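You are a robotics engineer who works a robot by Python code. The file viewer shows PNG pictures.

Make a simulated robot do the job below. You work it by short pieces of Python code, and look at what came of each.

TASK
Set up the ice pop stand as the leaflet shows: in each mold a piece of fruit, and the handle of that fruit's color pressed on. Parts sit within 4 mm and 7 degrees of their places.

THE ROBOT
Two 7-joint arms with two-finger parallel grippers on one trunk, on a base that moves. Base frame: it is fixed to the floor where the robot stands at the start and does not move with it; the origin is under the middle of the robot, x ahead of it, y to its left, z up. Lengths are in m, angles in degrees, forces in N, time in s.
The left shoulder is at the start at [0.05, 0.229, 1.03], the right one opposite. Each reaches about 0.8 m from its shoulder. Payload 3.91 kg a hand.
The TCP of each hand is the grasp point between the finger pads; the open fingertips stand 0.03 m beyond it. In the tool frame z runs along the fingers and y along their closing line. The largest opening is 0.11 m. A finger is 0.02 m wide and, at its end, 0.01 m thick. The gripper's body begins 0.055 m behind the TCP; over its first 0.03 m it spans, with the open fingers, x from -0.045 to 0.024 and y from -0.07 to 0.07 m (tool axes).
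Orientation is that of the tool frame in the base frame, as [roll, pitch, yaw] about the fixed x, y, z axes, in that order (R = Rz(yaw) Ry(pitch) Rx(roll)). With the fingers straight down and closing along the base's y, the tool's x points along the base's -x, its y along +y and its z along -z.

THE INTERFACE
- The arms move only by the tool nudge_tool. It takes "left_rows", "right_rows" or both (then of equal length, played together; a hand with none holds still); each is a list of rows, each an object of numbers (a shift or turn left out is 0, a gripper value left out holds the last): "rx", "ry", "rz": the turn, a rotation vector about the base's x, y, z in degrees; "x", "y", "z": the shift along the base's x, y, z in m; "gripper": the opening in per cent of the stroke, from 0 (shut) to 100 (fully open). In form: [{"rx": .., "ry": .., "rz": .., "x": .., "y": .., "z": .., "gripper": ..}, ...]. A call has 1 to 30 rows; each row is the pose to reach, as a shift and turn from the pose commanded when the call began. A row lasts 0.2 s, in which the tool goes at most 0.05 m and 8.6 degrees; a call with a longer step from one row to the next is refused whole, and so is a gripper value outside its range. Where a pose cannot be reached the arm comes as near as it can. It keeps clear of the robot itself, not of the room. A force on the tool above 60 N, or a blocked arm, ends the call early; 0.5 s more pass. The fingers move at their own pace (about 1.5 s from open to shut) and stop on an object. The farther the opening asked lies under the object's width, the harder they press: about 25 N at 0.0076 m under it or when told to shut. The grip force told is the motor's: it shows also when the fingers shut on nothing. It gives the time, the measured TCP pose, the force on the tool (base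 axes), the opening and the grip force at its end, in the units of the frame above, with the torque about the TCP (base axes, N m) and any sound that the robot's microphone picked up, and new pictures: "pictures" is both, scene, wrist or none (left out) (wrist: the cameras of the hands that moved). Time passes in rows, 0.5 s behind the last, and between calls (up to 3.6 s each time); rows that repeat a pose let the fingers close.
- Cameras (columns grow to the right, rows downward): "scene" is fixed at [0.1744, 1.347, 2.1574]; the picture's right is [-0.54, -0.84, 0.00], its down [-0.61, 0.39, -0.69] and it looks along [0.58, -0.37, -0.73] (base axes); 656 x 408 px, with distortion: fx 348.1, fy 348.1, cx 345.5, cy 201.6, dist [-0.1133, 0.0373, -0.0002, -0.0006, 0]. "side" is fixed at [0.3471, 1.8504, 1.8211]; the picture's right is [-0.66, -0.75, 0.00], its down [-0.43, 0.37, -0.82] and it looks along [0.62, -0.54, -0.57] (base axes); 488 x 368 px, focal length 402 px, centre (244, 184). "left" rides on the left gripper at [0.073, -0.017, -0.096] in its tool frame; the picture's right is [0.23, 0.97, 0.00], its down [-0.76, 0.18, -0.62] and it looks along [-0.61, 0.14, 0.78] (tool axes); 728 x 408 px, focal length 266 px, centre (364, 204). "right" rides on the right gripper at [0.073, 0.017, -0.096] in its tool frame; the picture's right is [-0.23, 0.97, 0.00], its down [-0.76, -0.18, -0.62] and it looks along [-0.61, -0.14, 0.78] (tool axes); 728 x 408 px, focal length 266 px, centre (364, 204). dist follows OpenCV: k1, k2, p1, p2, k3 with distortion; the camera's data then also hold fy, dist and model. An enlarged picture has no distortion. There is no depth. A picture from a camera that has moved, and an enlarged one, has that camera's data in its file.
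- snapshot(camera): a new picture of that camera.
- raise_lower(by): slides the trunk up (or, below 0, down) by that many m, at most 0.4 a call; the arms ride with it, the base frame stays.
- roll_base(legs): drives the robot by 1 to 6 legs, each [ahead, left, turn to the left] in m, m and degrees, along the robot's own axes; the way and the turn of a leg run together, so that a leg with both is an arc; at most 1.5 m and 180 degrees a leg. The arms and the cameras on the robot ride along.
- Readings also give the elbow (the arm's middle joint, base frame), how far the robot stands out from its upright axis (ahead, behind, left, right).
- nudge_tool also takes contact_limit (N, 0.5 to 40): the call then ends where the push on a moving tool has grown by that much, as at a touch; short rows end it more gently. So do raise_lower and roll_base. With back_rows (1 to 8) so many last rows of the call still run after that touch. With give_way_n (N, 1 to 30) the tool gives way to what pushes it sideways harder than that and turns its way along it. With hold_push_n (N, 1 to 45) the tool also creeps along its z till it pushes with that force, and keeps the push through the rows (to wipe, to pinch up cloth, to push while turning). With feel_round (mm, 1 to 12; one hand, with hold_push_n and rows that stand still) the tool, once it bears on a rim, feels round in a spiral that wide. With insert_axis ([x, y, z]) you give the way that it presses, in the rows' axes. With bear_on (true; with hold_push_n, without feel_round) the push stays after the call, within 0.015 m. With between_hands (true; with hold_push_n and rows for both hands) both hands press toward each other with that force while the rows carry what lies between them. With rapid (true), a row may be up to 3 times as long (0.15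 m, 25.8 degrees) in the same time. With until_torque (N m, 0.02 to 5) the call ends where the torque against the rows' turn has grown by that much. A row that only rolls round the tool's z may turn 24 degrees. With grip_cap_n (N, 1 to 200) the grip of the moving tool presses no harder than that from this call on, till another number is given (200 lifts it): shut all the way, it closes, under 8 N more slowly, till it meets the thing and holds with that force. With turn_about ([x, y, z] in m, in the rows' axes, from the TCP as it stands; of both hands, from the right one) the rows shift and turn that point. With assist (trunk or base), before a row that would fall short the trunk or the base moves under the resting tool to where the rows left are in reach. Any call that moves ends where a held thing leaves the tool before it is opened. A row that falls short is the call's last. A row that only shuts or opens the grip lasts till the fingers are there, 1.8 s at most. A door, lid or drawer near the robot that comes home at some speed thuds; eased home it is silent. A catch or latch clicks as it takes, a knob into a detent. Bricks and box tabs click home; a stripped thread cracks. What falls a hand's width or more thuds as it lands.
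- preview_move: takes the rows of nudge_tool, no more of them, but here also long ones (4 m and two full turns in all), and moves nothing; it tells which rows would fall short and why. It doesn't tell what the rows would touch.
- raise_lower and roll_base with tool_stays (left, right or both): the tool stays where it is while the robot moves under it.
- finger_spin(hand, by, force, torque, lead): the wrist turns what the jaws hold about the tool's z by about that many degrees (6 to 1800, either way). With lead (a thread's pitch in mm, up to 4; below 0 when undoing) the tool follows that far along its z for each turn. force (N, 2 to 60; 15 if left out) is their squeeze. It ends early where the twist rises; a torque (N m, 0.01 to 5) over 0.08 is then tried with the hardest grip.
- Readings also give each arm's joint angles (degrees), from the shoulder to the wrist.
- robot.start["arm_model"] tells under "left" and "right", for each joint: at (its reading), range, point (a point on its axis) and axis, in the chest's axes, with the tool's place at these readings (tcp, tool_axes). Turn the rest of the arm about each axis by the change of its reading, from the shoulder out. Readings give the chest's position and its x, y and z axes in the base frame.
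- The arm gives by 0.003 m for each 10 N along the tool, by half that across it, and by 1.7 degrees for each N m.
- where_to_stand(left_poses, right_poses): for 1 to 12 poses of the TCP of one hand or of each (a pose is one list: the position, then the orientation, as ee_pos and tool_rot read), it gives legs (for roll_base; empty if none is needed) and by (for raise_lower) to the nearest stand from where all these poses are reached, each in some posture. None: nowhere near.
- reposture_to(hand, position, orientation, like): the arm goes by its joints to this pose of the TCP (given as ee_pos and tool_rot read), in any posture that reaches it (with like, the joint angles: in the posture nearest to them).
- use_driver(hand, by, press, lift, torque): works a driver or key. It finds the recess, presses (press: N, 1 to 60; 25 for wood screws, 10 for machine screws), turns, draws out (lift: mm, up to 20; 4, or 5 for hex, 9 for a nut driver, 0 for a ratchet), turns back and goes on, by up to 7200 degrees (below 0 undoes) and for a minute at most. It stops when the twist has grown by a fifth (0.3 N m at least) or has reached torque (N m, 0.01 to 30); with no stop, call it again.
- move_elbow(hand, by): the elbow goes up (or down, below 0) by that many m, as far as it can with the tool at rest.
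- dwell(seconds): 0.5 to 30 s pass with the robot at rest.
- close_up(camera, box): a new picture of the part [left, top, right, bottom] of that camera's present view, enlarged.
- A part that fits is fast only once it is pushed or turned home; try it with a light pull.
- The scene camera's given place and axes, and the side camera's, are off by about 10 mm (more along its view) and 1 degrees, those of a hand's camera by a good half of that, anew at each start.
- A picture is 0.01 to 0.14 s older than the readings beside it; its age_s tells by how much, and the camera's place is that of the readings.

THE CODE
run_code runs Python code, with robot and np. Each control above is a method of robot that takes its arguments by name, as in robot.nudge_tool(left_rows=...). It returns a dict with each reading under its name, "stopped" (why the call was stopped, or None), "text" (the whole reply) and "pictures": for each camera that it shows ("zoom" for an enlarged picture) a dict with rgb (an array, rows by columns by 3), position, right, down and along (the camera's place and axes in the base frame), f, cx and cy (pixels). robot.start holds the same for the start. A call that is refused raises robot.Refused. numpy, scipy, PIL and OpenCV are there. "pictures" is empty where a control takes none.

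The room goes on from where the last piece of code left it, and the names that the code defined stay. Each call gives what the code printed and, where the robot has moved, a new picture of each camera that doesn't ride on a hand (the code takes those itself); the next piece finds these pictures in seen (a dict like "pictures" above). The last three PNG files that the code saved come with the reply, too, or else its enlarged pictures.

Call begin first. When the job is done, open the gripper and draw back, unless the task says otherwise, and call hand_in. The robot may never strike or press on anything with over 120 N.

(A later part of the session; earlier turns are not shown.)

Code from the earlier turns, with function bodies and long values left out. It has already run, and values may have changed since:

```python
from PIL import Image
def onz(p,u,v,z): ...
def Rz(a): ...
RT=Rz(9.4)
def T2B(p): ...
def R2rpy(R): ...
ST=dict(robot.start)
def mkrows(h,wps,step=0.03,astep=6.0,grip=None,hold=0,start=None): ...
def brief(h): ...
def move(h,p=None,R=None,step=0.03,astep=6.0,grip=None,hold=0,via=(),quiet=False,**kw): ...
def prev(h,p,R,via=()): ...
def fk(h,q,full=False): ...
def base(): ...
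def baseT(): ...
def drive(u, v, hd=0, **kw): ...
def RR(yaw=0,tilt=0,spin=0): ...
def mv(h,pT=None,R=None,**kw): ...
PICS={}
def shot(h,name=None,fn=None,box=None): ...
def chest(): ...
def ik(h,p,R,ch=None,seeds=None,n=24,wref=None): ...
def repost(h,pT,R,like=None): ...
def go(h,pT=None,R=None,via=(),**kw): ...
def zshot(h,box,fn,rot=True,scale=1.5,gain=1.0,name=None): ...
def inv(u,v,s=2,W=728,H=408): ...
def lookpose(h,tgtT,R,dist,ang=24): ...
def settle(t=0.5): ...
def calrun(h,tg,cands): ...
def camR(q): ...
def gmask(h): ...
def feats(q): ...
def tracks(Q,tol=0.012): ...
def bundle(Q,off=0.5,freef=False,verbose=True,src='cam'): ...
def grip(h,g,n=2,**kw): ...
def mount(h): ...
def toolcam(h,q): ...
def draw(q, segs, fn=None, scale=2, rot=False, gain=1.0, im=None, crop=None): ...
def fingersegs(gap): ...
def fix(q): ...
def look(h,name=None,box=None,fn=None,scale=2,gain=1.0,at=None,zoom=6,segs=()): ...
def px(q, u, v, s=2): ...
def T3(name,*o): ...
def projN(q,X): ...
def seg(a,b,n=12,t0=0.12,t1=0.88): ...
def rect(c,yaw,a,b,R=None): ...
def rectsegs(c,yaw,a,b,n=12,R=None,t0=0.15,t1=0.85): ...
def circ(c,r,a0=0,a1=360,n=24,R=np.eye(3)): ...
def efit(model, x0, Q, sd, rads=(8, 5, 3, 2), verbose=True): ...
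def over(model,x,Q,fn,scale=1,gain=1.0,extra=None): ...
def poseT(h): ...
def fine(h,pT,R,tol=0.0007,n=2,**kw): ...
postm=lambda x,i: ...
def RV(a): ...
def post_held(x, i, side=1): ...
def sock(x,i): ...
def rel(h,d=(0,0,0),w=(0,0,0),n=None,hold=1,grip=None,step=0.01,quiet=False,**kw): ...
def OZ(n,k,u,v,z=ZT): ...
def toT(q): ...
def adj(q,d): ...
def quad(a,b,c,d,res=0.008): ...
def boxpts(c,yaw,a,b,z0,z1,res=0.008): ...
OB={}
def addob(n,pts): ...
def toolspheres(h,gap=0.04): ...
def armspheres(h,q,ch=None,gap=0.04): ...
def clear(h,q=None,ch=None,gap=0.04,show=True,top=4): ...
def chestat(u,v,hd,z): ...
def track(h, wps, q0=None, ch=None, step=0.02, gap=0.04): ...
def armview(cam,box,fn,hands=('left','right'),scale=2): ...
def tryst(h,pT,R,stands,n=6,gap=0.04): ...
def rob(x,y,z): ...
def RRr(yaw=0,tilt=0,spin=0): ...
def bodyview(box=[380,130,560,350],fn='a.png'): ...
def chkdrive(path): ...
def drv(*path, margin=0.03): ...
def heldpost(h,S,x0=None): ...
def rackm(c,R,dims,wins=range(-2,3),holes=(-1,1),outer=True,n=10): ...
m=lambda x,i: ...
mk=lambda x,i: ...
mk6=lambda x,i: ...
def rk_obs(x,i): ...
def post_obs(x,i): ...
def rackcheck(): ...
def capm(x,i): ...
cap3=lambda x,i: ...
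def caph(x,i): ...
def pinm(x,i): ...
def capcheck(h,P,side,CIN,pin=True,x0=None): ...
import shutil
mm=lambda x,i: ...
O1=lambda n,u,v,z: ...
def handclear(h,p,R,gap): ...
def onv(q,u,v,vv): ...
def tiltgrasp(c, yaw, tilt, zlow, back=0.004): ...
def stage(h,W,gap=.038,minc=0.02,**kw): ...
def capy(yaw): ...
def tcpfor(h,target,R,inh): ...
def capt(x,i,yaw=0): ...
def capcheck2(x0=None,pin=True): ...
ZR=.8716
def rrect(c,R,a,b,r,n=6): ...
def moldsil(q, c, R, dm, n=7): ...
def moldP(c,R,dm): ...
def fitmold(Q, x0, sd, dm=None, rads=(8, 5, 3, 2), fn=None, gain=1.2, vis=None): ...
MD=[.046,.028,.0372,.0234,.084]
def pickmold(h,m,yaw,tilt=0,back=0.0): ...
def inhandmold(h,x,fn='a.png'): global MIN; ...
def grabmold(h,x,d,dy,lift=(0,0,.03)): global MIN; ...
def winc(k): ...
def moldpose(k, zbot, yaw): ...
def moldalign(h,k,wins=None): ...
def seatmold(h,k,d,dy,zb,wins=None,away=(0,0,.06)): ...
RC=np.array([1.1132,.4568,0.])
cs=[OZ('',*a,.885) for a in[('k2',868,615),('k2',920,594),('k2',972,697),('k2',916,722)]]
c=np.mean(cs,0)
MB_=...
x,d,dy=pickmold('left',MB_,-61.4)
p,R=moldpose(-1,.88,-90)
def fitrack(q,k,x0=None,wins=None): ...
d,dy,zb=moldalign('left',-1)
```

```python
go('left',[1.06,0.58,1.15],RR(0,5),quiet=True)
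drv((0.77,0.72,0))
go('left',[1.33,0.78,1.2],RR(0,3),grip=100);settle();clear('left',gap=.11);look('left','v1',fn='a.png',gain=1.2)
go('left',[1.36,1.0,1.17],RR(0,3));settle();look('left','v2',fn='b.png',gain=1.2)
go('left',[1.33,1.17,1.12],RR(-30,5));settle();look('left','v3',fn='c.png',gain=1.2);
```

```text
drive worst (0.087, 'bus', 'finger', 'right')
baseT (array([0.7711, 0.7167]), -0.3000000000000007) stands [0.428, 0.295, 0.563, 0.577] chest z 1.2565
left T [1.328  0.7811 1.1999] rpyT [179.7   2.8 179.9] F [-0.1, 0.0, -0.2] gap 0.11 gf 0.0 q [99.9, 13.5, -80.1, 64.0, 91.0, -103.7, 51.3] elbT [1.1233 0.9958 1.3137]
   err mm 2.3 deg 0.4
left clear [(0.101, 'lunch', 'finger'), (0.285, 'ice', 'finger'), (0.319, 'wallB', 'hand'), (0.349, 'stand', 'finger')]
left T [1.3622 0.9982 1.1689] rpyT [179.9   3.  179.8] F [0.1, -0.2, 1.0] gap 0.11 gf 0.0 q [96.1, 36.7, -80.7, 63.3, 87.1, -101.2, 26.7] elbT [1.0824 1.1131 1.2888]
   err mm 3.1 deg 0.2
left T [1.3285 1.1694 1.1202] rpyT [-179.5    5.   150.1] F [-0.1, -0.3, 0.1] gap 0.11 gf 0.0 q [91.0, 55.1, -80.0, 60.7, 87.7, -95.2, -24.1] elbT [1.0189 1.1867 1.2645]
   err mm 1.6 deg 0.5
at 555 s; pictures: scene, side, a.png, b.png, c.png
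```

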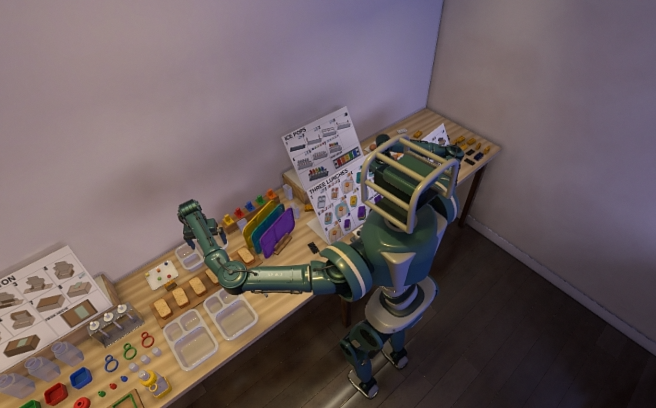

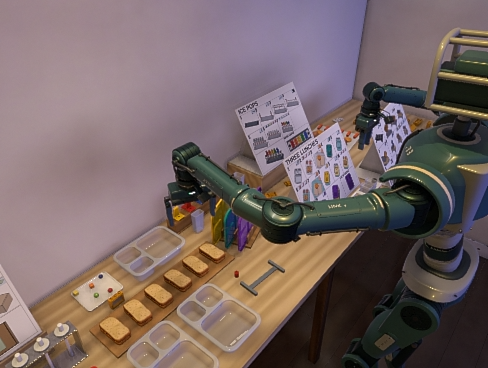

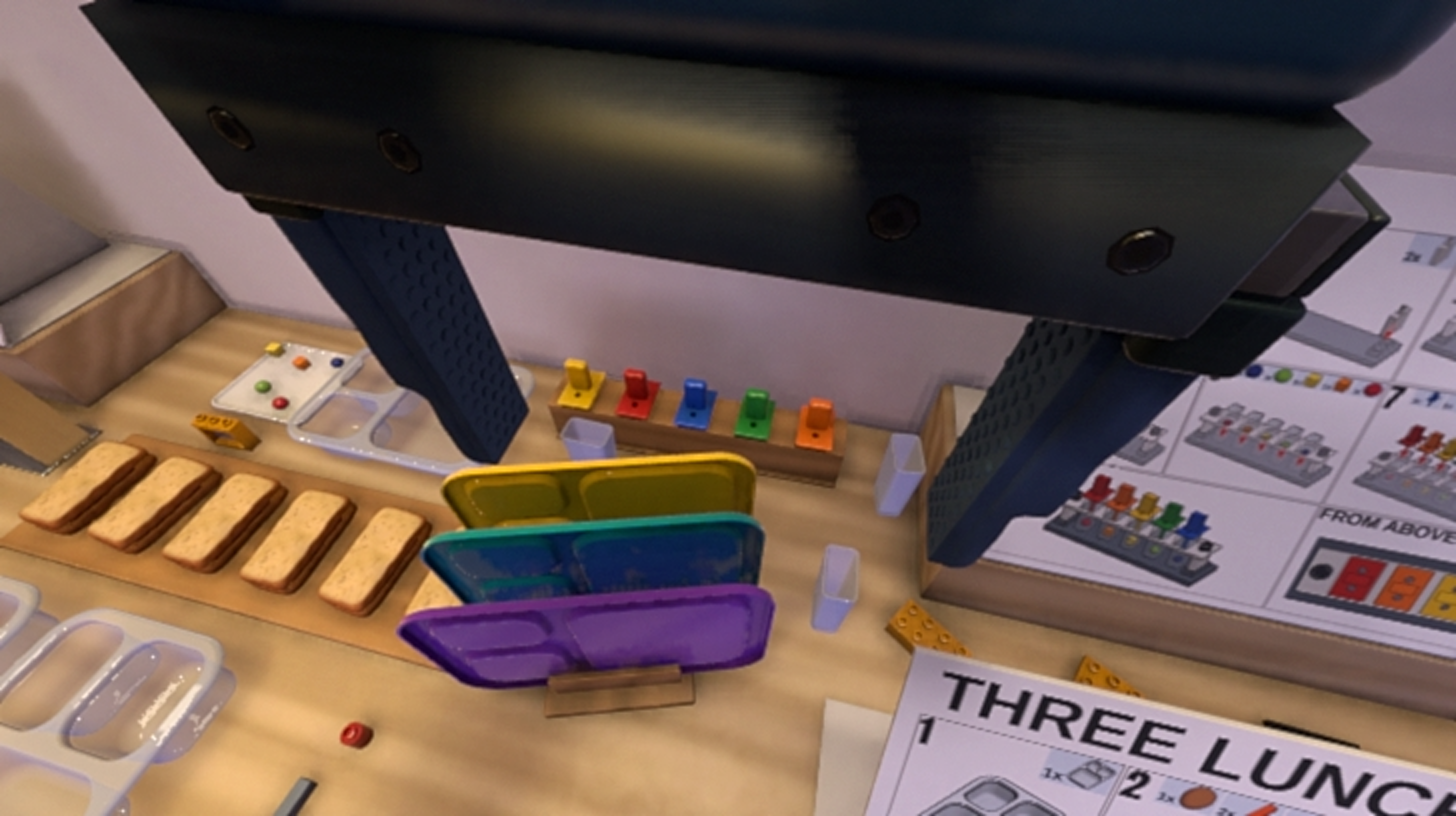

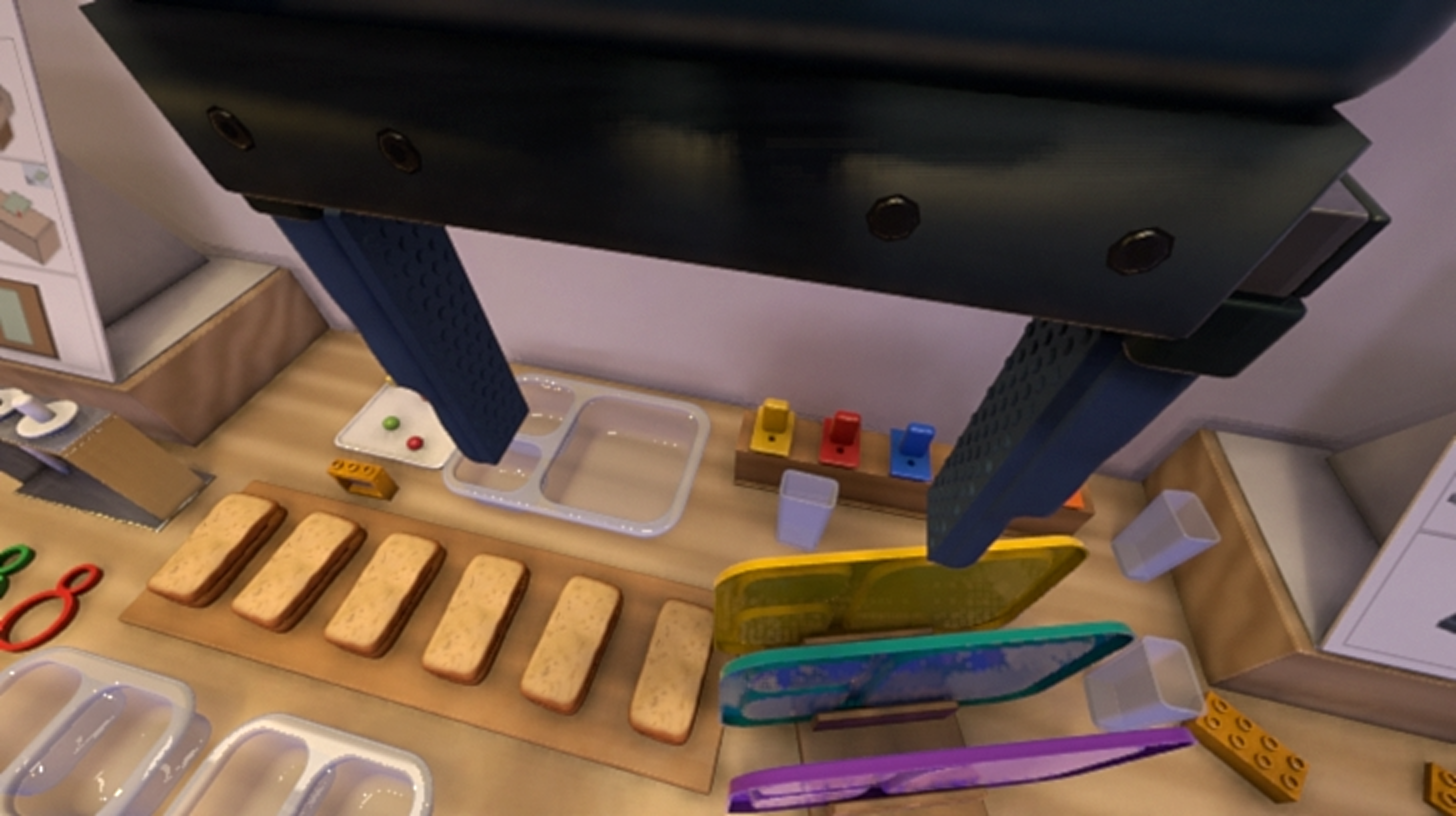

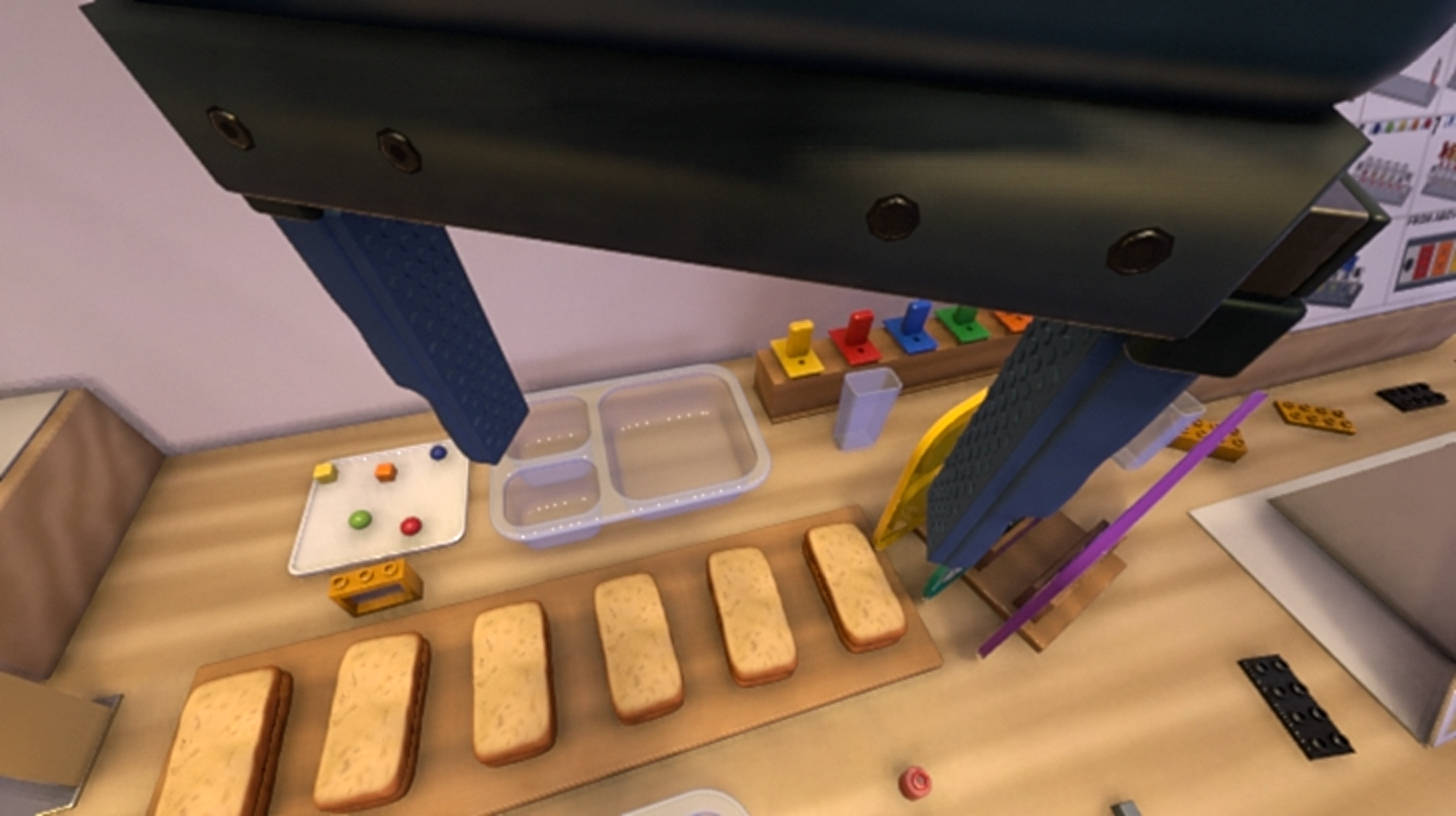

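```python
MC=T3('moldC (left)',('v1',588,433),('v2',809,489),('v3',872,381))
MDd=T3('moldD (by box)',('v1',907,454),('v2',1192,518))
ME=T3('moldE (front)',('v1',841,574),('v2',1172,672))
H={}
for n,o in[('yellow',[('v1',575,363),('v2',776,402),('v3',801,324)]),('red',[('v1',635,373),('v2',847,415),('v3',863,313)]),('blue',[('v1',696,383),('v2',921,428),('v3',921,303)])]: H[n]=T3(n,*o)
H['green']=OZ('green','v1',759,393,H['blue'][2]);H['orange']=OZ('orange','v1',821,403,H['blue'][2])
for n,o in[('yellow lid L',[('v1',447,478),('v2',720,574)]),('yellow lid R',[('v1',745,458),('v2',1078,540)]),('teal L',[('v1',430,541),('v2',727,664)]),('teal R',[('v1',755,519),('v2',1125,627)]),('purple L',[('v1',408,620),('v2',733,778)]),('purple R',[('v1',764,590),('v2',1188,733),('v3',1265,395)]),
 ('box left front bottom',[('v1',921,595),('v2',1207,682)]),('box left back top',[('v1',946,386),('v2',1200,430)]),('block front left bottom',[('v2',735,484),('v3',772,421)]),('ice BL',[('v2',1322,650),('v1',975,557)])]: T3(n,*o)
OZ('box left back bottom','v2',1143,481);OZ('ice BL','v2',1322,650,.896);OZ('block right front bottom','v1',837,486)
FR={}
for n,a,b in[('yellow',(274,349),(325,472)),('orange',(300,363),(386,472)),('blue',(338,363),(439,453)),('green',(263,386),(360,520)),('red',(281,403),(411,526))]: FR[n]=T3(n,('v1',*a),('v3',*b))
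```

```text
moldC (left) [1.5366 0.9602 0.8829] [0.81 0.47 0.36]
moldD (by box) [1.5807 0.6595 0.8882] [0.23 0.23]
moldE (front) [1.452  0.708  0.8835] [1.28 1.28]
yellow [1.6084 1.002  0.9   ] [1.18 1.4  0.23]
red [1.6102 0.9373 0.8993] [0.97 1.11 0.43]
blue [1.6119 0.8728 0.8988] [0.65 0.96 0.47]
green [1.6134 0.8077 0.8988]
orange [1.6152 0.7458 0.8988]
yellow lid L [1.4184 1.0072 0.9566] [1.46 1.46]
yellow lid R [1.4877 0.7977 0.9616] [0.39 0.39]
teal L [1.3717 0.9918 0.9538] [1.51 1.51]
teal R [1.4398 0.7803 0.9587] [0.2 0.2]
purple L [1.3235 0.9775 0.9484] [0.98 0.98]
purple R [1.3885 0.7652 0.9642] [0.97 1.53 1.87]
box left front bottom [1.4885 0.6218 0.7999] [0.18 0.18]
box left back top [1.6845 0.6197 0.8855] [0.36 0.36]
block front left bottom [1.5801 1.0303 0.8012] [0.82 0.82]
ice BL [1.4924 0.602  0.8832] [0.7 0.7]
box left back bottom [1.6839 0.6211 0.802 ]
ice BL [1.4862 0.6145 0.896 ]
block right front bottom [1.5889 0.7108 0.802 ]
yellow [1.6145 1.4382 0.8133] [0.18 0.18]
orange [1.6009 1.3876 0.8133] [0.24 0.24]
blue [1.6148 1.3461 0.8099] [0.07 0.07]
green [1.5569 1.403  0.8112] [0.51 0.51]
red [1.5399 1.3626 0.8106] [0.03 0.03]
at 555 s; pictures: none, as the robot has not moved
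```

```python
def lid(L,Rr):
    L=np.array(L);Rr=np.array(Rr);d=(Rr-L);d[2]=0;d/=np.linalg.norm(d);n=np.array([-d[1],d[0],0]);a=L[:2]-d[:2]*.012;b=Rr[:2]+d[:2]*.012
    return np.vstack([quad(np.r_[a,.81]+n*s,np.r_[b,.81]+n*s,np.r_[b,.968]+n*s,np.r_[a,.968]+n*s) for s in(-.007,.007)])
addob('lids',np.vstack([lid((1.4184,1.0072,0),(1.4877,.7977,0)),lid((1.3717,.9918,0),(1.4398,.7803,0)),lid((1.3235,.9775,0),(1.3885,.7652,0))]))
addob('ice',np.vstack([boxpts((1.584,0.403),0,.2,.438,.8,.89),quad((1.4846,.1965,.896),(1.4846,.616,.896),(1.636,.616,1.155),(1.636,.1965,1.155)),quad((1.49,.59,.9),(1.66,.59,.9),(1.62,.59,1.12),(1.62,.59,1.12))]))
addob('handles',np.vstack([boxpts((1.612,.872),1.5,.056,.325,.8,.865),boxpts((1.612,.874),1.5,.012,.285,.8,.902)]))
addob('moldC',boxpts(MC,0,.03,.048,.8,.886));addob('moldD',boxpts(MDd,0,.048,.03,.8,.886));addob('moldE',boxpts(ME,0,.048,.03,.8,.886))
look('left','Ca',at=MC-[0,0,.035],zoom=4.5);look('left','Ha',at=H['red']-[0,0,.03],zoom=4,fn='c.png',gain=1.2)
go('left',[1.37,0.97,1.17],RR(-15,3),quiet=True);settle()
look('left','Cb',at=MC-[0,0,.035],zoom=4.5);look('left','Db',at=MDd-[0,0,.035],zoom=4.5);look('left','Hb',at=H['red']-[0,0,.03],zoom=4)
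go('left',[1.35,0.78,1.17],RR(0,3),quiet=True);settle();clear('left',gap=.11)
look('left','Da',at=MDd-[0,0,.035],zoom=4.5);look('left','Ea',at=ME-[0,0,.035],zoom=4.5);look('left','Hc',at=H['green']-[0,0,.03],zoom=4)
Image.fromarray(np.vstack([np.hstack([draw(PICS[k],[],None,1,True,1.3) for k in ks]) for ks in(('Ca','Cb'),('Da','Db'))])).save('a.png');draw(PICS['Ea'],[],'b.png',1,True,1.3);
```

```text
left T [1.3711 0.9677 1.1722] rpyT [180.    3.3 165.1] F [-0.3, 0.7, 0.4] gap 0.11 gf 0.0 q [97.7, 32.4, -82.8, 60.1, 89.2, -99.9, 13.4] elbT [1.0936 1.0932 1.2936]
   err mm 3.4 deg 0.3
left clear [(0.073, 'lunch', 'finger'), (0.17, 'lids', 'finger'), (0.254, 'ice', 'finger'), (0.264, 'moldE', 'finger')]
at 560 s; pictures: scene, side, c.png, a.png, b.png
```

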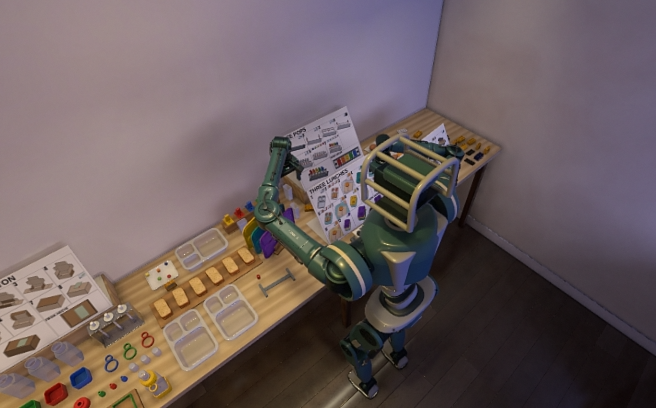

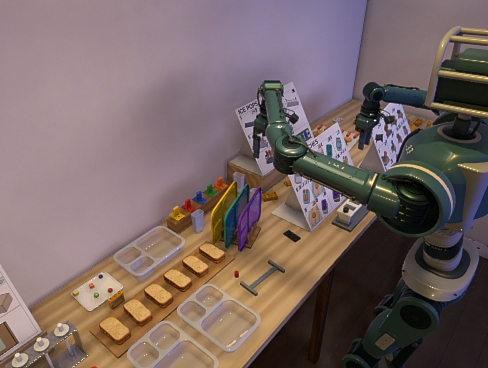

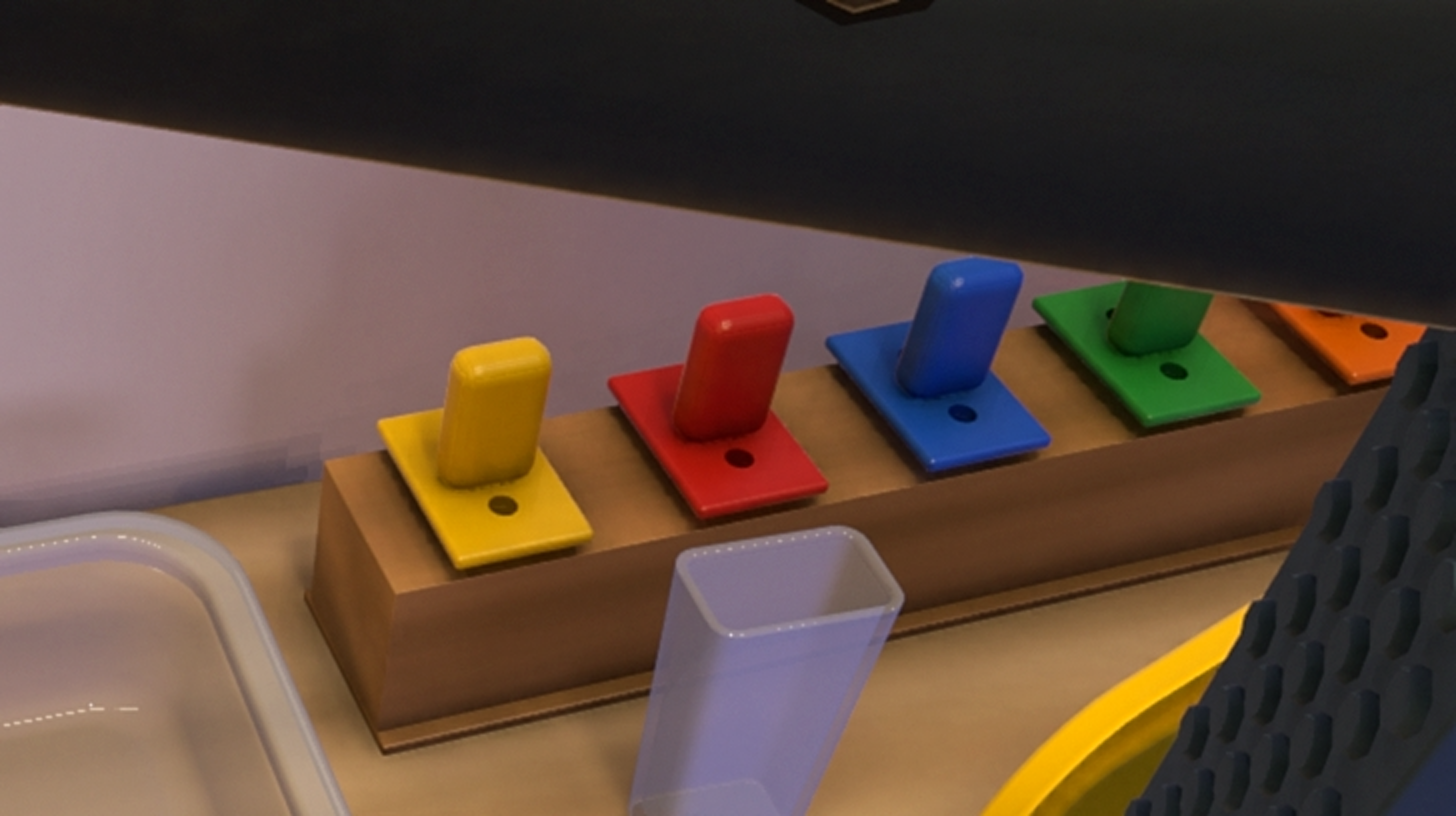

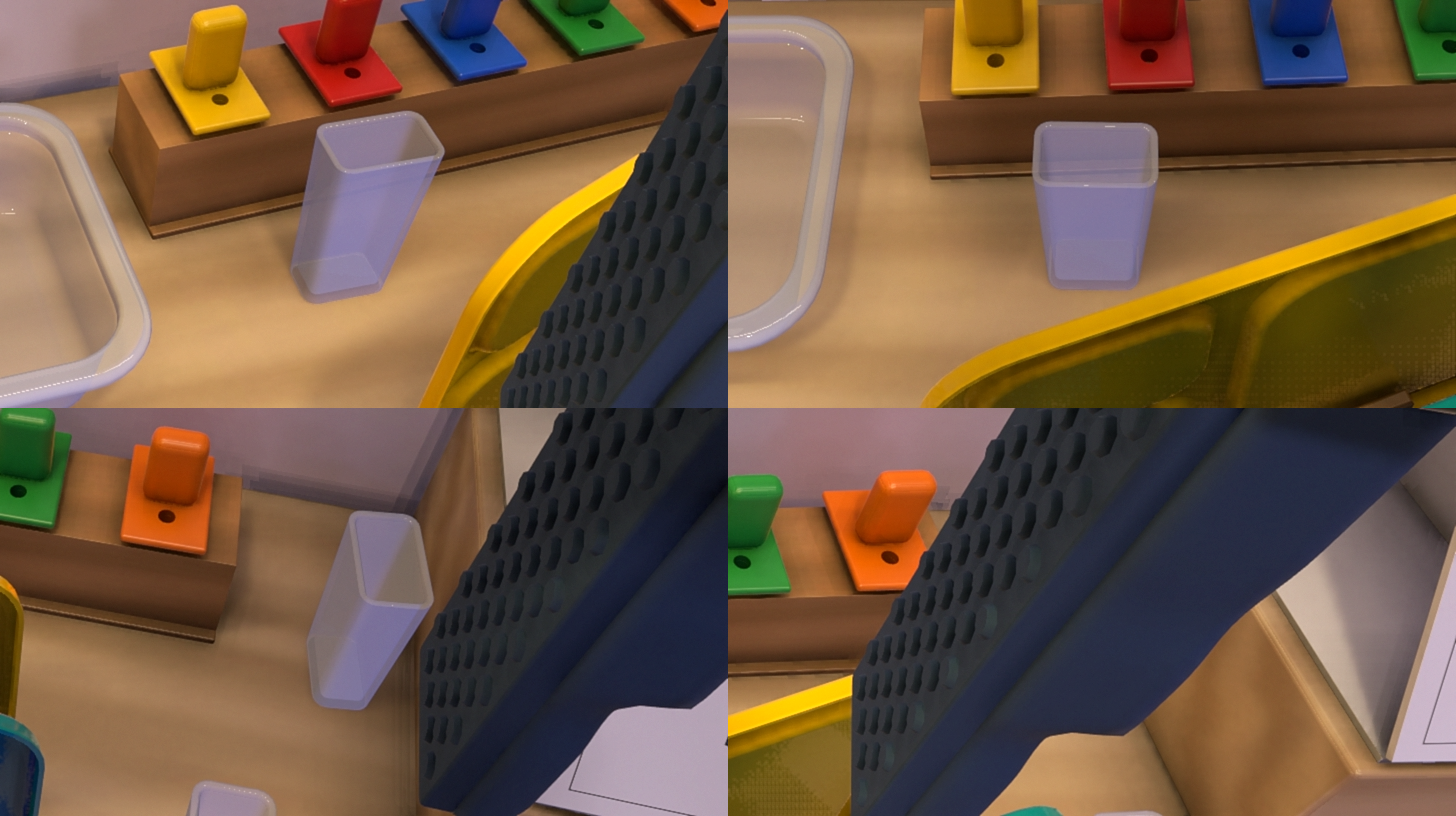

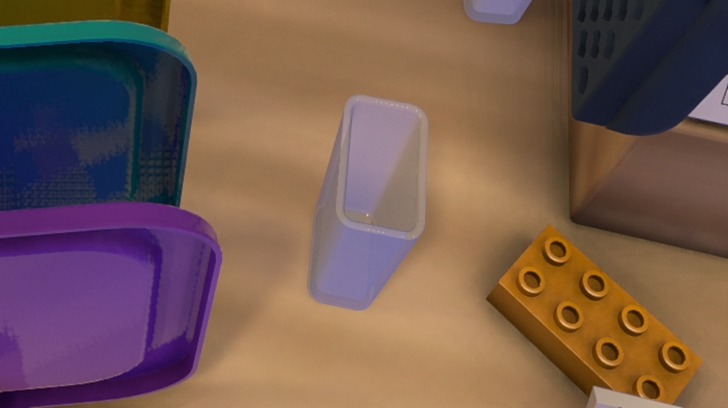

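```python
def initmold(k,pts,Q,s=1):
    cs=[onz(*px(PICS[k],u,v,s),.885) for u,v in pts];c=np.mean(cs,0);d=(cs[0]+cs[1]-cs[2]-cs[3])/2
    print(c,np.linalg.norm(d));return fitmold([PICS[a] for a in Q],[*c,0,0,np.degrees(np.arctan2(d[1],d[0]))],[.003,.003,.0005,.01,.01,3],MD,rads=(8,5,3,2))
MC_=initmold('Cb',[(307,121),(303,185),(429,123),(432,188)],['Ca','Cb'])
MD_=initmold('Da',[(348,101),(420,107),(358,194),(437,201)],['Da'])
ME_=initmold('Ea',[(346,92),(430,107),(333,226),(424,244)],['Ea'])
def moldtcp(m,yaw,tilt,depth=.018,back=0.):
    R=RR(yaw,tilt);zt=(RT.T@R)[:,2];return np.array(m[:3])+[0,0,-depth+.01*abs(np.sin(np.radians(tilt)))]+Rz(yaw)[:,0]*back-zt*.03,R
for nm,m in(('C',MC_),('D',MD_),('E',ME_)):
    keep=OB.pop('mold'+nm)
    for off,gap in((-90,.062),(90,.062),(0,.044),(-180,.044)):
        yaw=m[5]+off
        for tilt in(-15,0,15,30):
            p,R=moldtcp(m,yaw,tilt);print(nm,round(yaw),tilt,gap,handclear('left',p,R,gap))
    OB['mold'+nm]=keep
```

```text
[1.5359 0.9605 0.885 ] 0.0464300819187107
fit [ 1.536   0.9606  0.8849  0.0106  0.6259 88.3467] med res px 0.37 n 174
[1.5841 0.6586 0.885 ] 0.04562669794225845
fit [1.5821 0.6595 0.8871 0.0088 0.0099 6.6916] med res px 0.28 n 92
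[1.4501 0.7093 0.885 ] 0.046432403892189084
fit [1.4498 0.7096 0.886  0.2526 0.0283 1.0158] med res px 0.31 n 92
C -2 -15 0.062 [(0.032, 'handles'), (0.043, 'lids'), (0.047, 'wallB')]
C -2 0 0.062 [(0.01, 'lids'), (0.034, 'handles'), (0.104, 'wallB')]
C -2 15 0.062 [(-0.013, 'lids'), (0.036, 'handles'), (0.133, 'wallB')]
C -2 30 0.062 [(-0.019, 'lids'), (0.039, 'handles'), (0.146, 'wallB')]
C 178 -15 0.062 [(0.002, 'lids'), (0.036, 'handles'), (0.087, 'wallB')]
C 178 0 0.062 [(0.027, 'lids'), (0.034, 'handles'), (0.05, 'wallB')]
C 178 15 0.062 [(0.017, 'wallB'), (0.032, 'handles'), (0.052, 'lids')]
C 178 30 0.062 [(-0.007, 'wallB'), (0.031, 'handles'), (0.07, 'lids')]
C 88 -15 0.044 [(0.01, 'handles'), (0.028, 'lids'), (0.079, 'wallB')]
C 88 0 0.044 [(0.009, 'handles'), (0.019, 'lids'), (0.08, 'wallB')]
C 88 15 0.044 [(0.01, 'handles'), (0.011, 'lids'), (0.081, 'wallB')]
C 88 30 0.044 [(-0.002, 'lids'), (0.011, 'handles'), (0.082, 'wallB')]
C -92 -15 0.044 [(0.003, 'lids'), (0.01, 'handles'), (0.082, 'wallB')]
C -92 0 0.044 [(0.009, 'handles'), (0.012, 'lids'), (0.081, 'wallB')]
C -92 15 0.044 [(0.01, 'handles'), (0.021, 'lids'), (0.08, 'wallB')]
C -92 30 0.044 [(0.011, 'handles'), (0.03, 'lids'), (0.079, 'wallB')]
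D -83 -15 0.062 [(-0.044, 'ice'), (0.029, 'wallB'), (0.039, 'handles')]
D -83 0 0.062 [(-0.009, 'ice'), (0.032, 'wallB'), (0.036, 'handles')]
D -83 15 0.062 [(0.018, 'ice'), (0.033, 'lids'), (0.035, 'handles')]
D -83 30 0.062 [(0.024, 'lids'), (0.026, 'ice'), (0.034, 'handles')]
D 97 -15 0.062 [(0.006, 'ice'), (0.035, 'handles'), (0.038, 'wallB')]
D 97 0 0.062 [(-0.02, 'ice'), (0.034, 'wallB'), (0.036, 'handles')]
D 97 15 0.062 [(-0.044, 'ice'), (0.03, 'wallB'), (0.039, 'handles')]
D 97 30 0.062 [(-0.039, 'ice'), (0.027, 'wallB'), (0.041, 'handles')]
D 7 -15 0.044 [(-0.001, 'ice'), (0.002, 'wallB'), (0.015, 'handles')]
D 7 0 0.044 [(-0.004, 'ice'), (0.015, 'handles'), (0.054, 'wallB')]
D 7 15 0.044 [(-0.011, 'ice'), (0.017, 'handles'), (0.072, 'lids')]
D 7 30 0.044 [(-0.015, 'ice'), (0.019, 'handles'), (0.064, 'lids')]
D -173 -15 0.044 [(-0.011, 'ice'), (0.017, 'handles'), (0.044, 'wallB')]
D -173 0 0.044 [(-0.006, 'ice'), (0.007, 'wallB'), (0.015, 'handles')]
D -173 15 0.044 [(-0.02, 'wallB'), (-0.002, 'ice'), (0.015, 'handles')]
D -173 30 0.044 [(-0.048, 'wallB'), (-0.001, 'ice'), (0.015, 'handles')]
E -89 -15 0.062 [(0.024, 'ice'), (0.03, 'lids'), (0.041, 'lunch')]
E -89 0 0.062 [(0.009, 'lids'), (0.045, 'lunch'), (0.051, 'ice')]
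E -89 15 0.062 [(-0.012, 'lids'), (0.059, 'lunch'), (0.068, 'moldD')]
E -89 30 0.062 [(-0.022, 'lids'), (0.066, 'lunch'), (0.069, 'moldD')]
E 91 -15 0.062 [(-0.014, 'lids'), (0.065, 'lunch'), (0.068, 'ice')]
E 91 0 0.062 [(-0.001, 'lids'), (0.043, 'ice'), (0.054, 'lunch')]
E 91 15 0.062 [(0.025, 'lids'), (0.03, 'ice'), (0.043, 'lunch')]
E 91 30 0.062 [(0.014, 'ice'), (0.041, 'lunch'), (0.042, 'lids')]
E 1 -15 0.044 [(0.001, 'lids'), (0.026, 'ice'), (0.062, 'lunch')]
E 1 0 0.044 [(-0.013, 'lids'), (0.027, 'lunch'), (0.039, 'ice')]
E 1 15 0.044 [(-0.011, 'lids'), (0.005, 'lunch'), (0.058, 'ice')]
E 1 30 0.044 [(-0.041, 'lunch'), (-0.01, 'lids'), (0.059, 'ice')]
E -179 -15 0.044 [(-0.014, 'lids'), (0.01, 'lunch'), (0.058, 'ice')]
E -179 0 0.044 [(-0.013, 'lids'), (0.053, 'ice'), (0.066, 'lunch')]
E -179 15 0.044 [(-0.006, 'lids'), (0.036, 'ice'), (0.067, 'handles')]
E -179 30 0.044 [(0.003, 'lids'), (0.023, 'ice'), (0.029, 'handles')]
at 560 s; pictures: none, as the robot has not moved
```

```python
def moldtcp(m,yaw,tilt,depth=.018):
    R=RR(yaw,tilt);zt=(RT.T@R)[:,2];t=np.radians(tilt);dz=depth-.01*abs(np.sin(t))
    return np.array(m[:3])-zt*(.03-dz/np.cos(t)),R
def trys(h,p,R,stands,gap,skip=()):
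    keep={k:OB.pop(k) for k in skip}
    try:
        print('hand',p,handclear(h,p,R,gap))
        for s in stands:
            ch=chestat(*s);o=ik(h,T2B(p),R,ch,seeds=[np.array([a,80,b,55,100,-55,0.]) for a,b in((60,-85),(30,-60),(80,-110))],n=0)
            for qq,m,e in o[:2]:
                C,r,lab=armspheres(h,qq,ch,gap);k=np.array([l in('upper','fore') for l in lab])
                print('  ',s,np.round(qq),e,sorted((round(float((t.query(C[k])[0]-r[k]).min()),3),n) for n,t in OB.items())[:2])
            if not o: print('  ',s,'none')
    finally: OB.update(keep)
GC=moldtcp(MC_,MC_[5]-90,-9);GD=moldtcp(MD_,MD_[5]-90,22);GE=moldtcp(ME_,ME_[5]-90,-13)
trys('left',*GE,[(.78,.85,-50,1.25),(.78,.95,-60,1.25),(.78,.8,-75,1.25)],.062,['moldE'])
trys('left',*GD,[(.78,.72,-75,1.25),(.78,.8,-80,1.25),(.78,.8,-80,1.2),(.78,.88,-80,1.2)],.062,['moldD'])
trys('left',*GC,[(.78,.9,-75,1.25),(.78,1.0,-80,1.25),(.78,.9,-65,1.2)],.062,['moldC'])
```

```text
hand [1.4499 0.7065 0.8995] [(0.026, 'lids'), (0.031, 'ice'), (0.041, 'lunch')]
   (0.78, 0.85, -50, 1.25) [ 72.  40. -88.  48.  80. -84. -30.] [1.2818 0.8964 1.1726] [(0.041, 'lunch'), (0.085, 'ice')]
   (0.78, 0.85, -50, 1.25) [ 67.  40. -77.  48.  72. -88. -31.] [1.2778 0.8988 1.157 ] [(0.038, 'lunch'), (0.085, 'ice')]
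   (0.78, 0.95, -60, 1.25) [ 70.  37. -82.  33.  78. -86. -32.] [1.273  0.8925 1.1652] [(0.038, 'lunch'), (0.085, 'ice')]
   (0.78, 0.8, -75, 1.25) [ 14.  92. -49.  81.  92. -68. -23.] [1.3175 0.8777 1.2486] [(0.058, 'lunch'), (0.085, 'ice')]
hand [1.5815 0.665  0.9006] [(0.019, 'ice'), (0.029, 'lids'), (0.037, 'wallB')]
   (0.78, 0.72, -75, 1.25) [-22.  84. -15.  41. 141. -55. -77.] [1.3125 0.8067 1.2085] [(0.069, 'wallB'), (0.073, 'ice')]
   (0.78, 0.72, -75, 1.25) [-13.  86. -29.  41. 147. -54. -79.] [1.3147 0.8013 1.2155] [(0.069, 'wallB'), (0.073, 'ice')]
   (0.78, 0.8, -80, 1.25) [-14.  72.  13.  39. 101. -64. -64.] [1.3051 0.8459 1.1563] [(0.069, 'wallB'), (0.073, 'ice')]
   (0.78, 0.8, -80, 1.25) [ -3.  84. -35.  39. 141. -53. -72.] [1.3193 0.8299 1.2072] [(0.069, 'wallB'), (0.073, 'ice')]
   (0.78, 0.8, -80, 1.2) [ 52.  93. -91.  47. 143. -54. -69.] [1.3203 0.8431 1.1987] [(0.069, 'wallB'), (0.073, 'ice')]
   (0.78, 0.88, -80, 1.2) [ 30.  81. -44.  39. 115. -62. -57.] [1.321  0.8805 1.1529] [(0.069, 'wallB'), (0.073, 'ice')]
   (0.78, 0.88, -80, 1.2) [ 38.  82. -57.  39. 120. -60. -57.] [1.322  0.8787 1.1593] [(0.069, 'wallB'), (0.073, 'ice')]
hand [1.5381 0.9606 0.8981] [(0.028, 'lids'), (0.035, 'handles'), (0.072, 'wallB')]
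   (0.78, 0.9, -75, 1.25) [ 27.  93. -87.  45. 144. -64.   7.] [1.315  0.9881 1.246 ] [(0.074, 'wallB'), (0.119, 'lids')]
   (0.78, 1.0, -80, 1.25) [ 19.  91. -72.  45. 137. -65.  17.] [1.3215 1.0349 1.2409] [(0.074, 'wallB'), (0.12, 'lids')]
   (0.78, 0.9, -65, 1.2) [ 28.  87. -50.  49. 107. -79.  22.] [1.2994 1.0586 1.1783] [(0.074, 'wallB'), (0.109, 'lids')]
   (0.78, 0.9, -65, 1.2) [ 20.  87. -42.  49. 106. -80.  22.] [1.2989 1.0595 1.1759] [(0.074, 'wallB'), (0.109, 'lids')]
at 560 s; pictures: none, as the robot has not moved
```

```python
go('left',rob(.45,.3,1.22),RRr(0,12),grip=56,quiet=True)
drv((0.68,0.84,0),(0.68,0.84,-66),(0.775,0.84,-66))
pE,RE=GE
keepE=OB.pop('moldE')
W=[([1.36,0.72,1.2],RR(-80,0)),([1.445,0.70,1.1],RE),(pE+[0,0,.1],RE),(pE+[0,0,.05],RE),(pE,RE)]
track('left',W,gap=.062);print(prev('left',T2B(W[-1][0]),W[-1][1],[(T2B(a),b) for a,b in W[:-1]]))
```

```text
left T [1.2246 1.0164 1.2185] rpyT [179.9  11.8 179.8] F [0.6, 0.2, -1.4] gap 0.0614 gf 0.1 q [99.7, 61.9, -74.2, 106.3, 93.0, -103.7, 44.6] elbT [0.9869 1.2095 1.2885]
   err mm 3.0 deg 0.3
drive worst (0.133, 'lunch', 'finger', 'left')
baseT (array([0.6826, 0.8366]), -0.20000000000000107) stands [0.483, 0.295, 0.56, 0.577] chest z 1.2558
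baseT (array([0.6779, 0.8469]), -65.0) stands [0.483, 0.295, 0.561, 0.576] chest z 1.2573
baseT (array([0.7727, 0.8366]), -66.2) stands [0.482, 0.295, 0.561, 0.576] chest z 1.2555
 track left err 0.0 worst (0.026, 'lids', 'hand') end q [ 68.  71. -93.  68.  86. -77. -24.] elbow [1.3105 0.8987 1.2092] end [(0.026, 'lids', 'hand'), (0.031, 'ice', 'hand'), (0.041, 'lunch', 'hand')]
every row is in reach
at 570 s; pictures: scene, side
```

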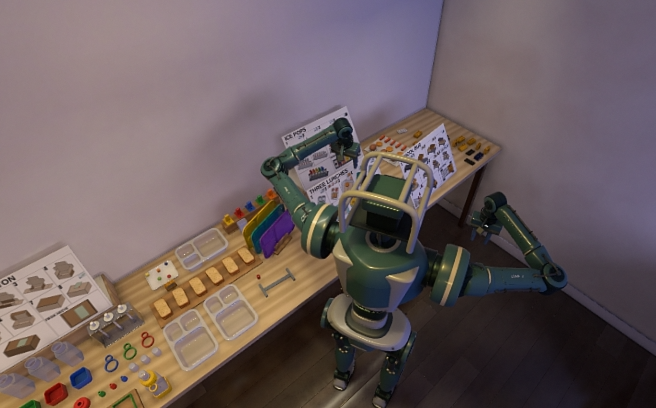

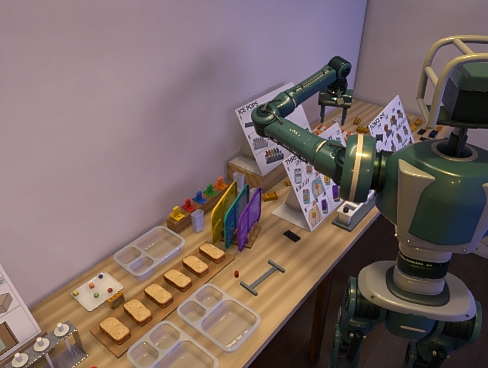

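```python
def stage(h,W,gap=.038,minc=0.018,**kw):
    for p,R in W:
        r=go(h,p,R,step=.02,quiet=True,**kw);c=clear(h,gap=gap,top=4);print('   q',ST[h+'_joint angles'],'z',ST['chest position'][2])
        if r['stopped'] or c[0][0]<minc: raise Exception('check')
def refit(h,m,yaw,tilt):
    settle();q=look(h,'mm',at=np.array(m[:3])-[0,0,.025],zoom=2.4)
    x=fitmold([q],[*m[:3],0,0,m[5]],[.002,.002,.0007,.01,.01,2],MD,fn='a.png',rads=(10,6,3,2))
    dy=(x[5]-90-yaw+90)%180-90;p,R=moldtcp(x,yaw+dy,tilt);print('dyaw',dy,'shift',p-q['ptool'],R2rpy(q['Rtool']))
    return x,p-q['ptool'],dy
stage('left',W[:4],gap=.062,hold=1)
x,d,dy=refit('left',ME_,ME_[5]-90,-13)
```

```text
left clear [(0.1, 'lunch', 'finger'), (0.2, 'lids', 'finger'), (0.232, 'ice', 'finger'), (0.252, 'wallB', 'hand')]
   q [95.3, 88.8, -70.5, 102.2, 95.6, -114.1, 0.7] z 1.2555
left T [1.4473 0.7002 1.1025] rpyT [-179.6  -13.2   91. ] F [-0.1, 1.0, -0.2] gap 0.0614 gf 0.0 q [84.9, 76.8, -77.9, 77.6, 82.4, -109.1, -23.5] elbT [1.3132 0.9238 1.2522]
   err mm 3.4 deg 0.4
left clear [(0.063, 'lunch', 'finger'), (0.109, 'ice', 'hand'), (0.112, 'lids', 'finger'), (0.169, 'wallB', 'hand')]
   q [84.9, 76.8, -77.9, 77.6, 82.4, -109.1, -23.5] z 1.2555
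left clear [(0.036, 'lids', 'finger'), (0.042, 'lunch', 'hand'), (0.064, 'ice', 'hand'), (0.11, 'moldD', 'finger')]
   q [72.4, 77.1, -81.4, 77.1, 83.0, -92.7, -22.7] z 1.2555
left clear [(0.036, 'lids', 'finger'), (0.044, 'ice', 'hand'), (0.046, 'lunch', 'hand'), (0.077, 'moldD', 'finger')]
   q [67.0, 74.3, -82.9, 73.5, 83.0, -85.8, -23.3] z 1.2555
fit [1.4503 0.709  0.8856 0.0189 0.0011 1.2082] med res px 0.27 n 82
dyaw 0.19232881975565874 shift [ 0.0016  0.0005 -0.0507] [np.float64(179.98586103953207), np.float64(-12.909666399029096), np.float64(90.70457274277085)]
at 578 s; pictures: scene, side, a.png
```

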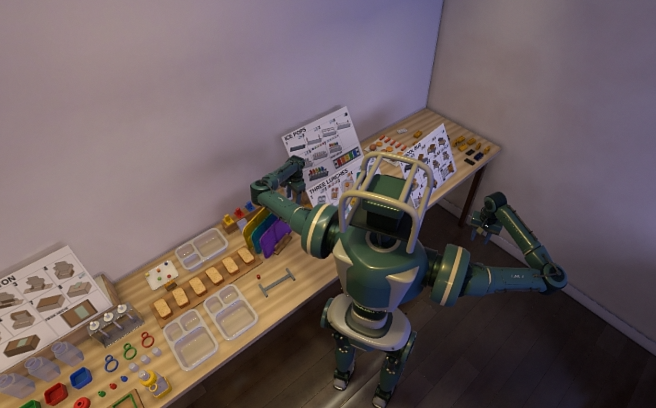

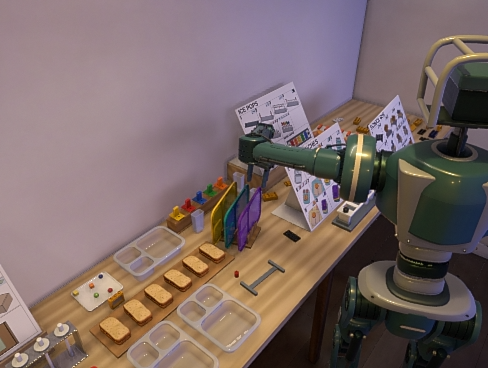

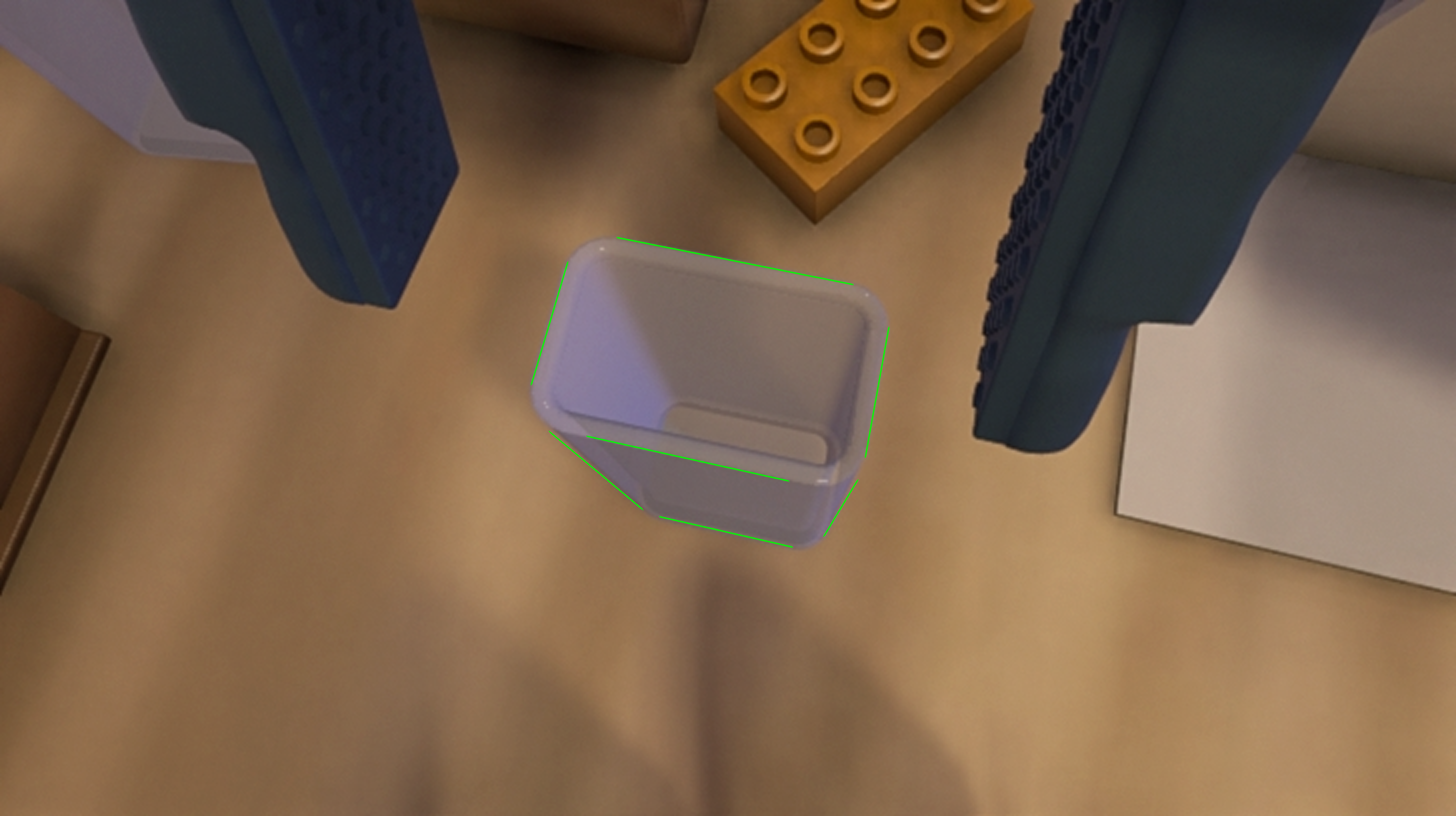

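```python
y,q=grabmold('left',x,d,dy+.3);clear('left',gap=.046)
stage('left',[(pE+[0,0,.1],RE),([1.447,0.70,1.11],RE),([1.42,0.83,1.11],RE)],gap=.046)
drv((0.47,0.84,-66))
p,R=moldpose(0,.94,-90);p2,_=moldpose(0,.88,-90)
track('left',[([1.11,0.6,1.08],R),(p,R),(p2,R)],gap=.046)
```

```text
left [1.4515 0.7068 0.8987] [-179.9  -13.    91.3] F_T [-0.   0.3  0.4] M_T [-0.   -0.01 -0.01] gap 0.0614
left gap 0.0451 gf 11.9 F [0.2, 0.5, -0.1]
left [1.4524 0.7067 0.9281] [-179.9  -13.1   91.3] F_T [0.9 0.3 0.2] M_T [-0.01  0.02  0.  ] gap 0.0451
fit [1.4522 0.708  0.9146 0.5066 0.3786 1.1049] med res px 0.29 n 80
in hand [-0.0019  0.0001  0.0136] bottom [1.4517 0.7087 0.8306]
left clear [(0.038, 'ice', 'hand'), (0.038, 'lids', 'finger'), (0.049, 'lunch', 'hand'), (0.076, 'moldD', 'finger')]
left clear [(0.038, 'lids', 'finger'), (0.042, 'lunch', 'hand'), (0.065, 'ice', 'hand'), (0.115, 'moldD', 'finger')]
   q [69.8, 77.0, -77.8, 77.1, 82.2, -93.7, -22.8] z 1.2555
left clear [(0.072, 'lunch', 'finger'), (0.115, 'ice', 'hand'), (0.121, 'lids', 'finger'), (0.171, 'wallB', 'hand')]
   q [80.2, 76.7, -70.1, 78.5, 80.4, -111.6, -23.8] z 1.2555
left clear [(0.11, 'lids', 'finger'), (0.119, 'lunch', 'hand'), (0.196, 'wallB', 'hand'), (0.208, 'ice', 'hand')]
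   q [76.0, 101.7, -71.2, 98.2, 87.6, -106.0, -26.9] z 1.2521
drive worst (0.109, 'lids', 'finger', 'left')
baseT (array([0.4711, 0.8376]), -66.3) stands [0.428, 0.295, 0.645, 0.576] chest z 1.2523
 track left err 13.4 worst (0.045, 'stand', 'finger') end q [ 81.  21. -78.   8.  72. -90. -37.] elbow [0.9053 0.6535 1.2082] end [(0.045, 'stand', 'finger'), (0.108, 'lunch', 'finger'), (0.176, 'bus', 'hand')]
at 593 s; pictures: scene, side, a.png
```

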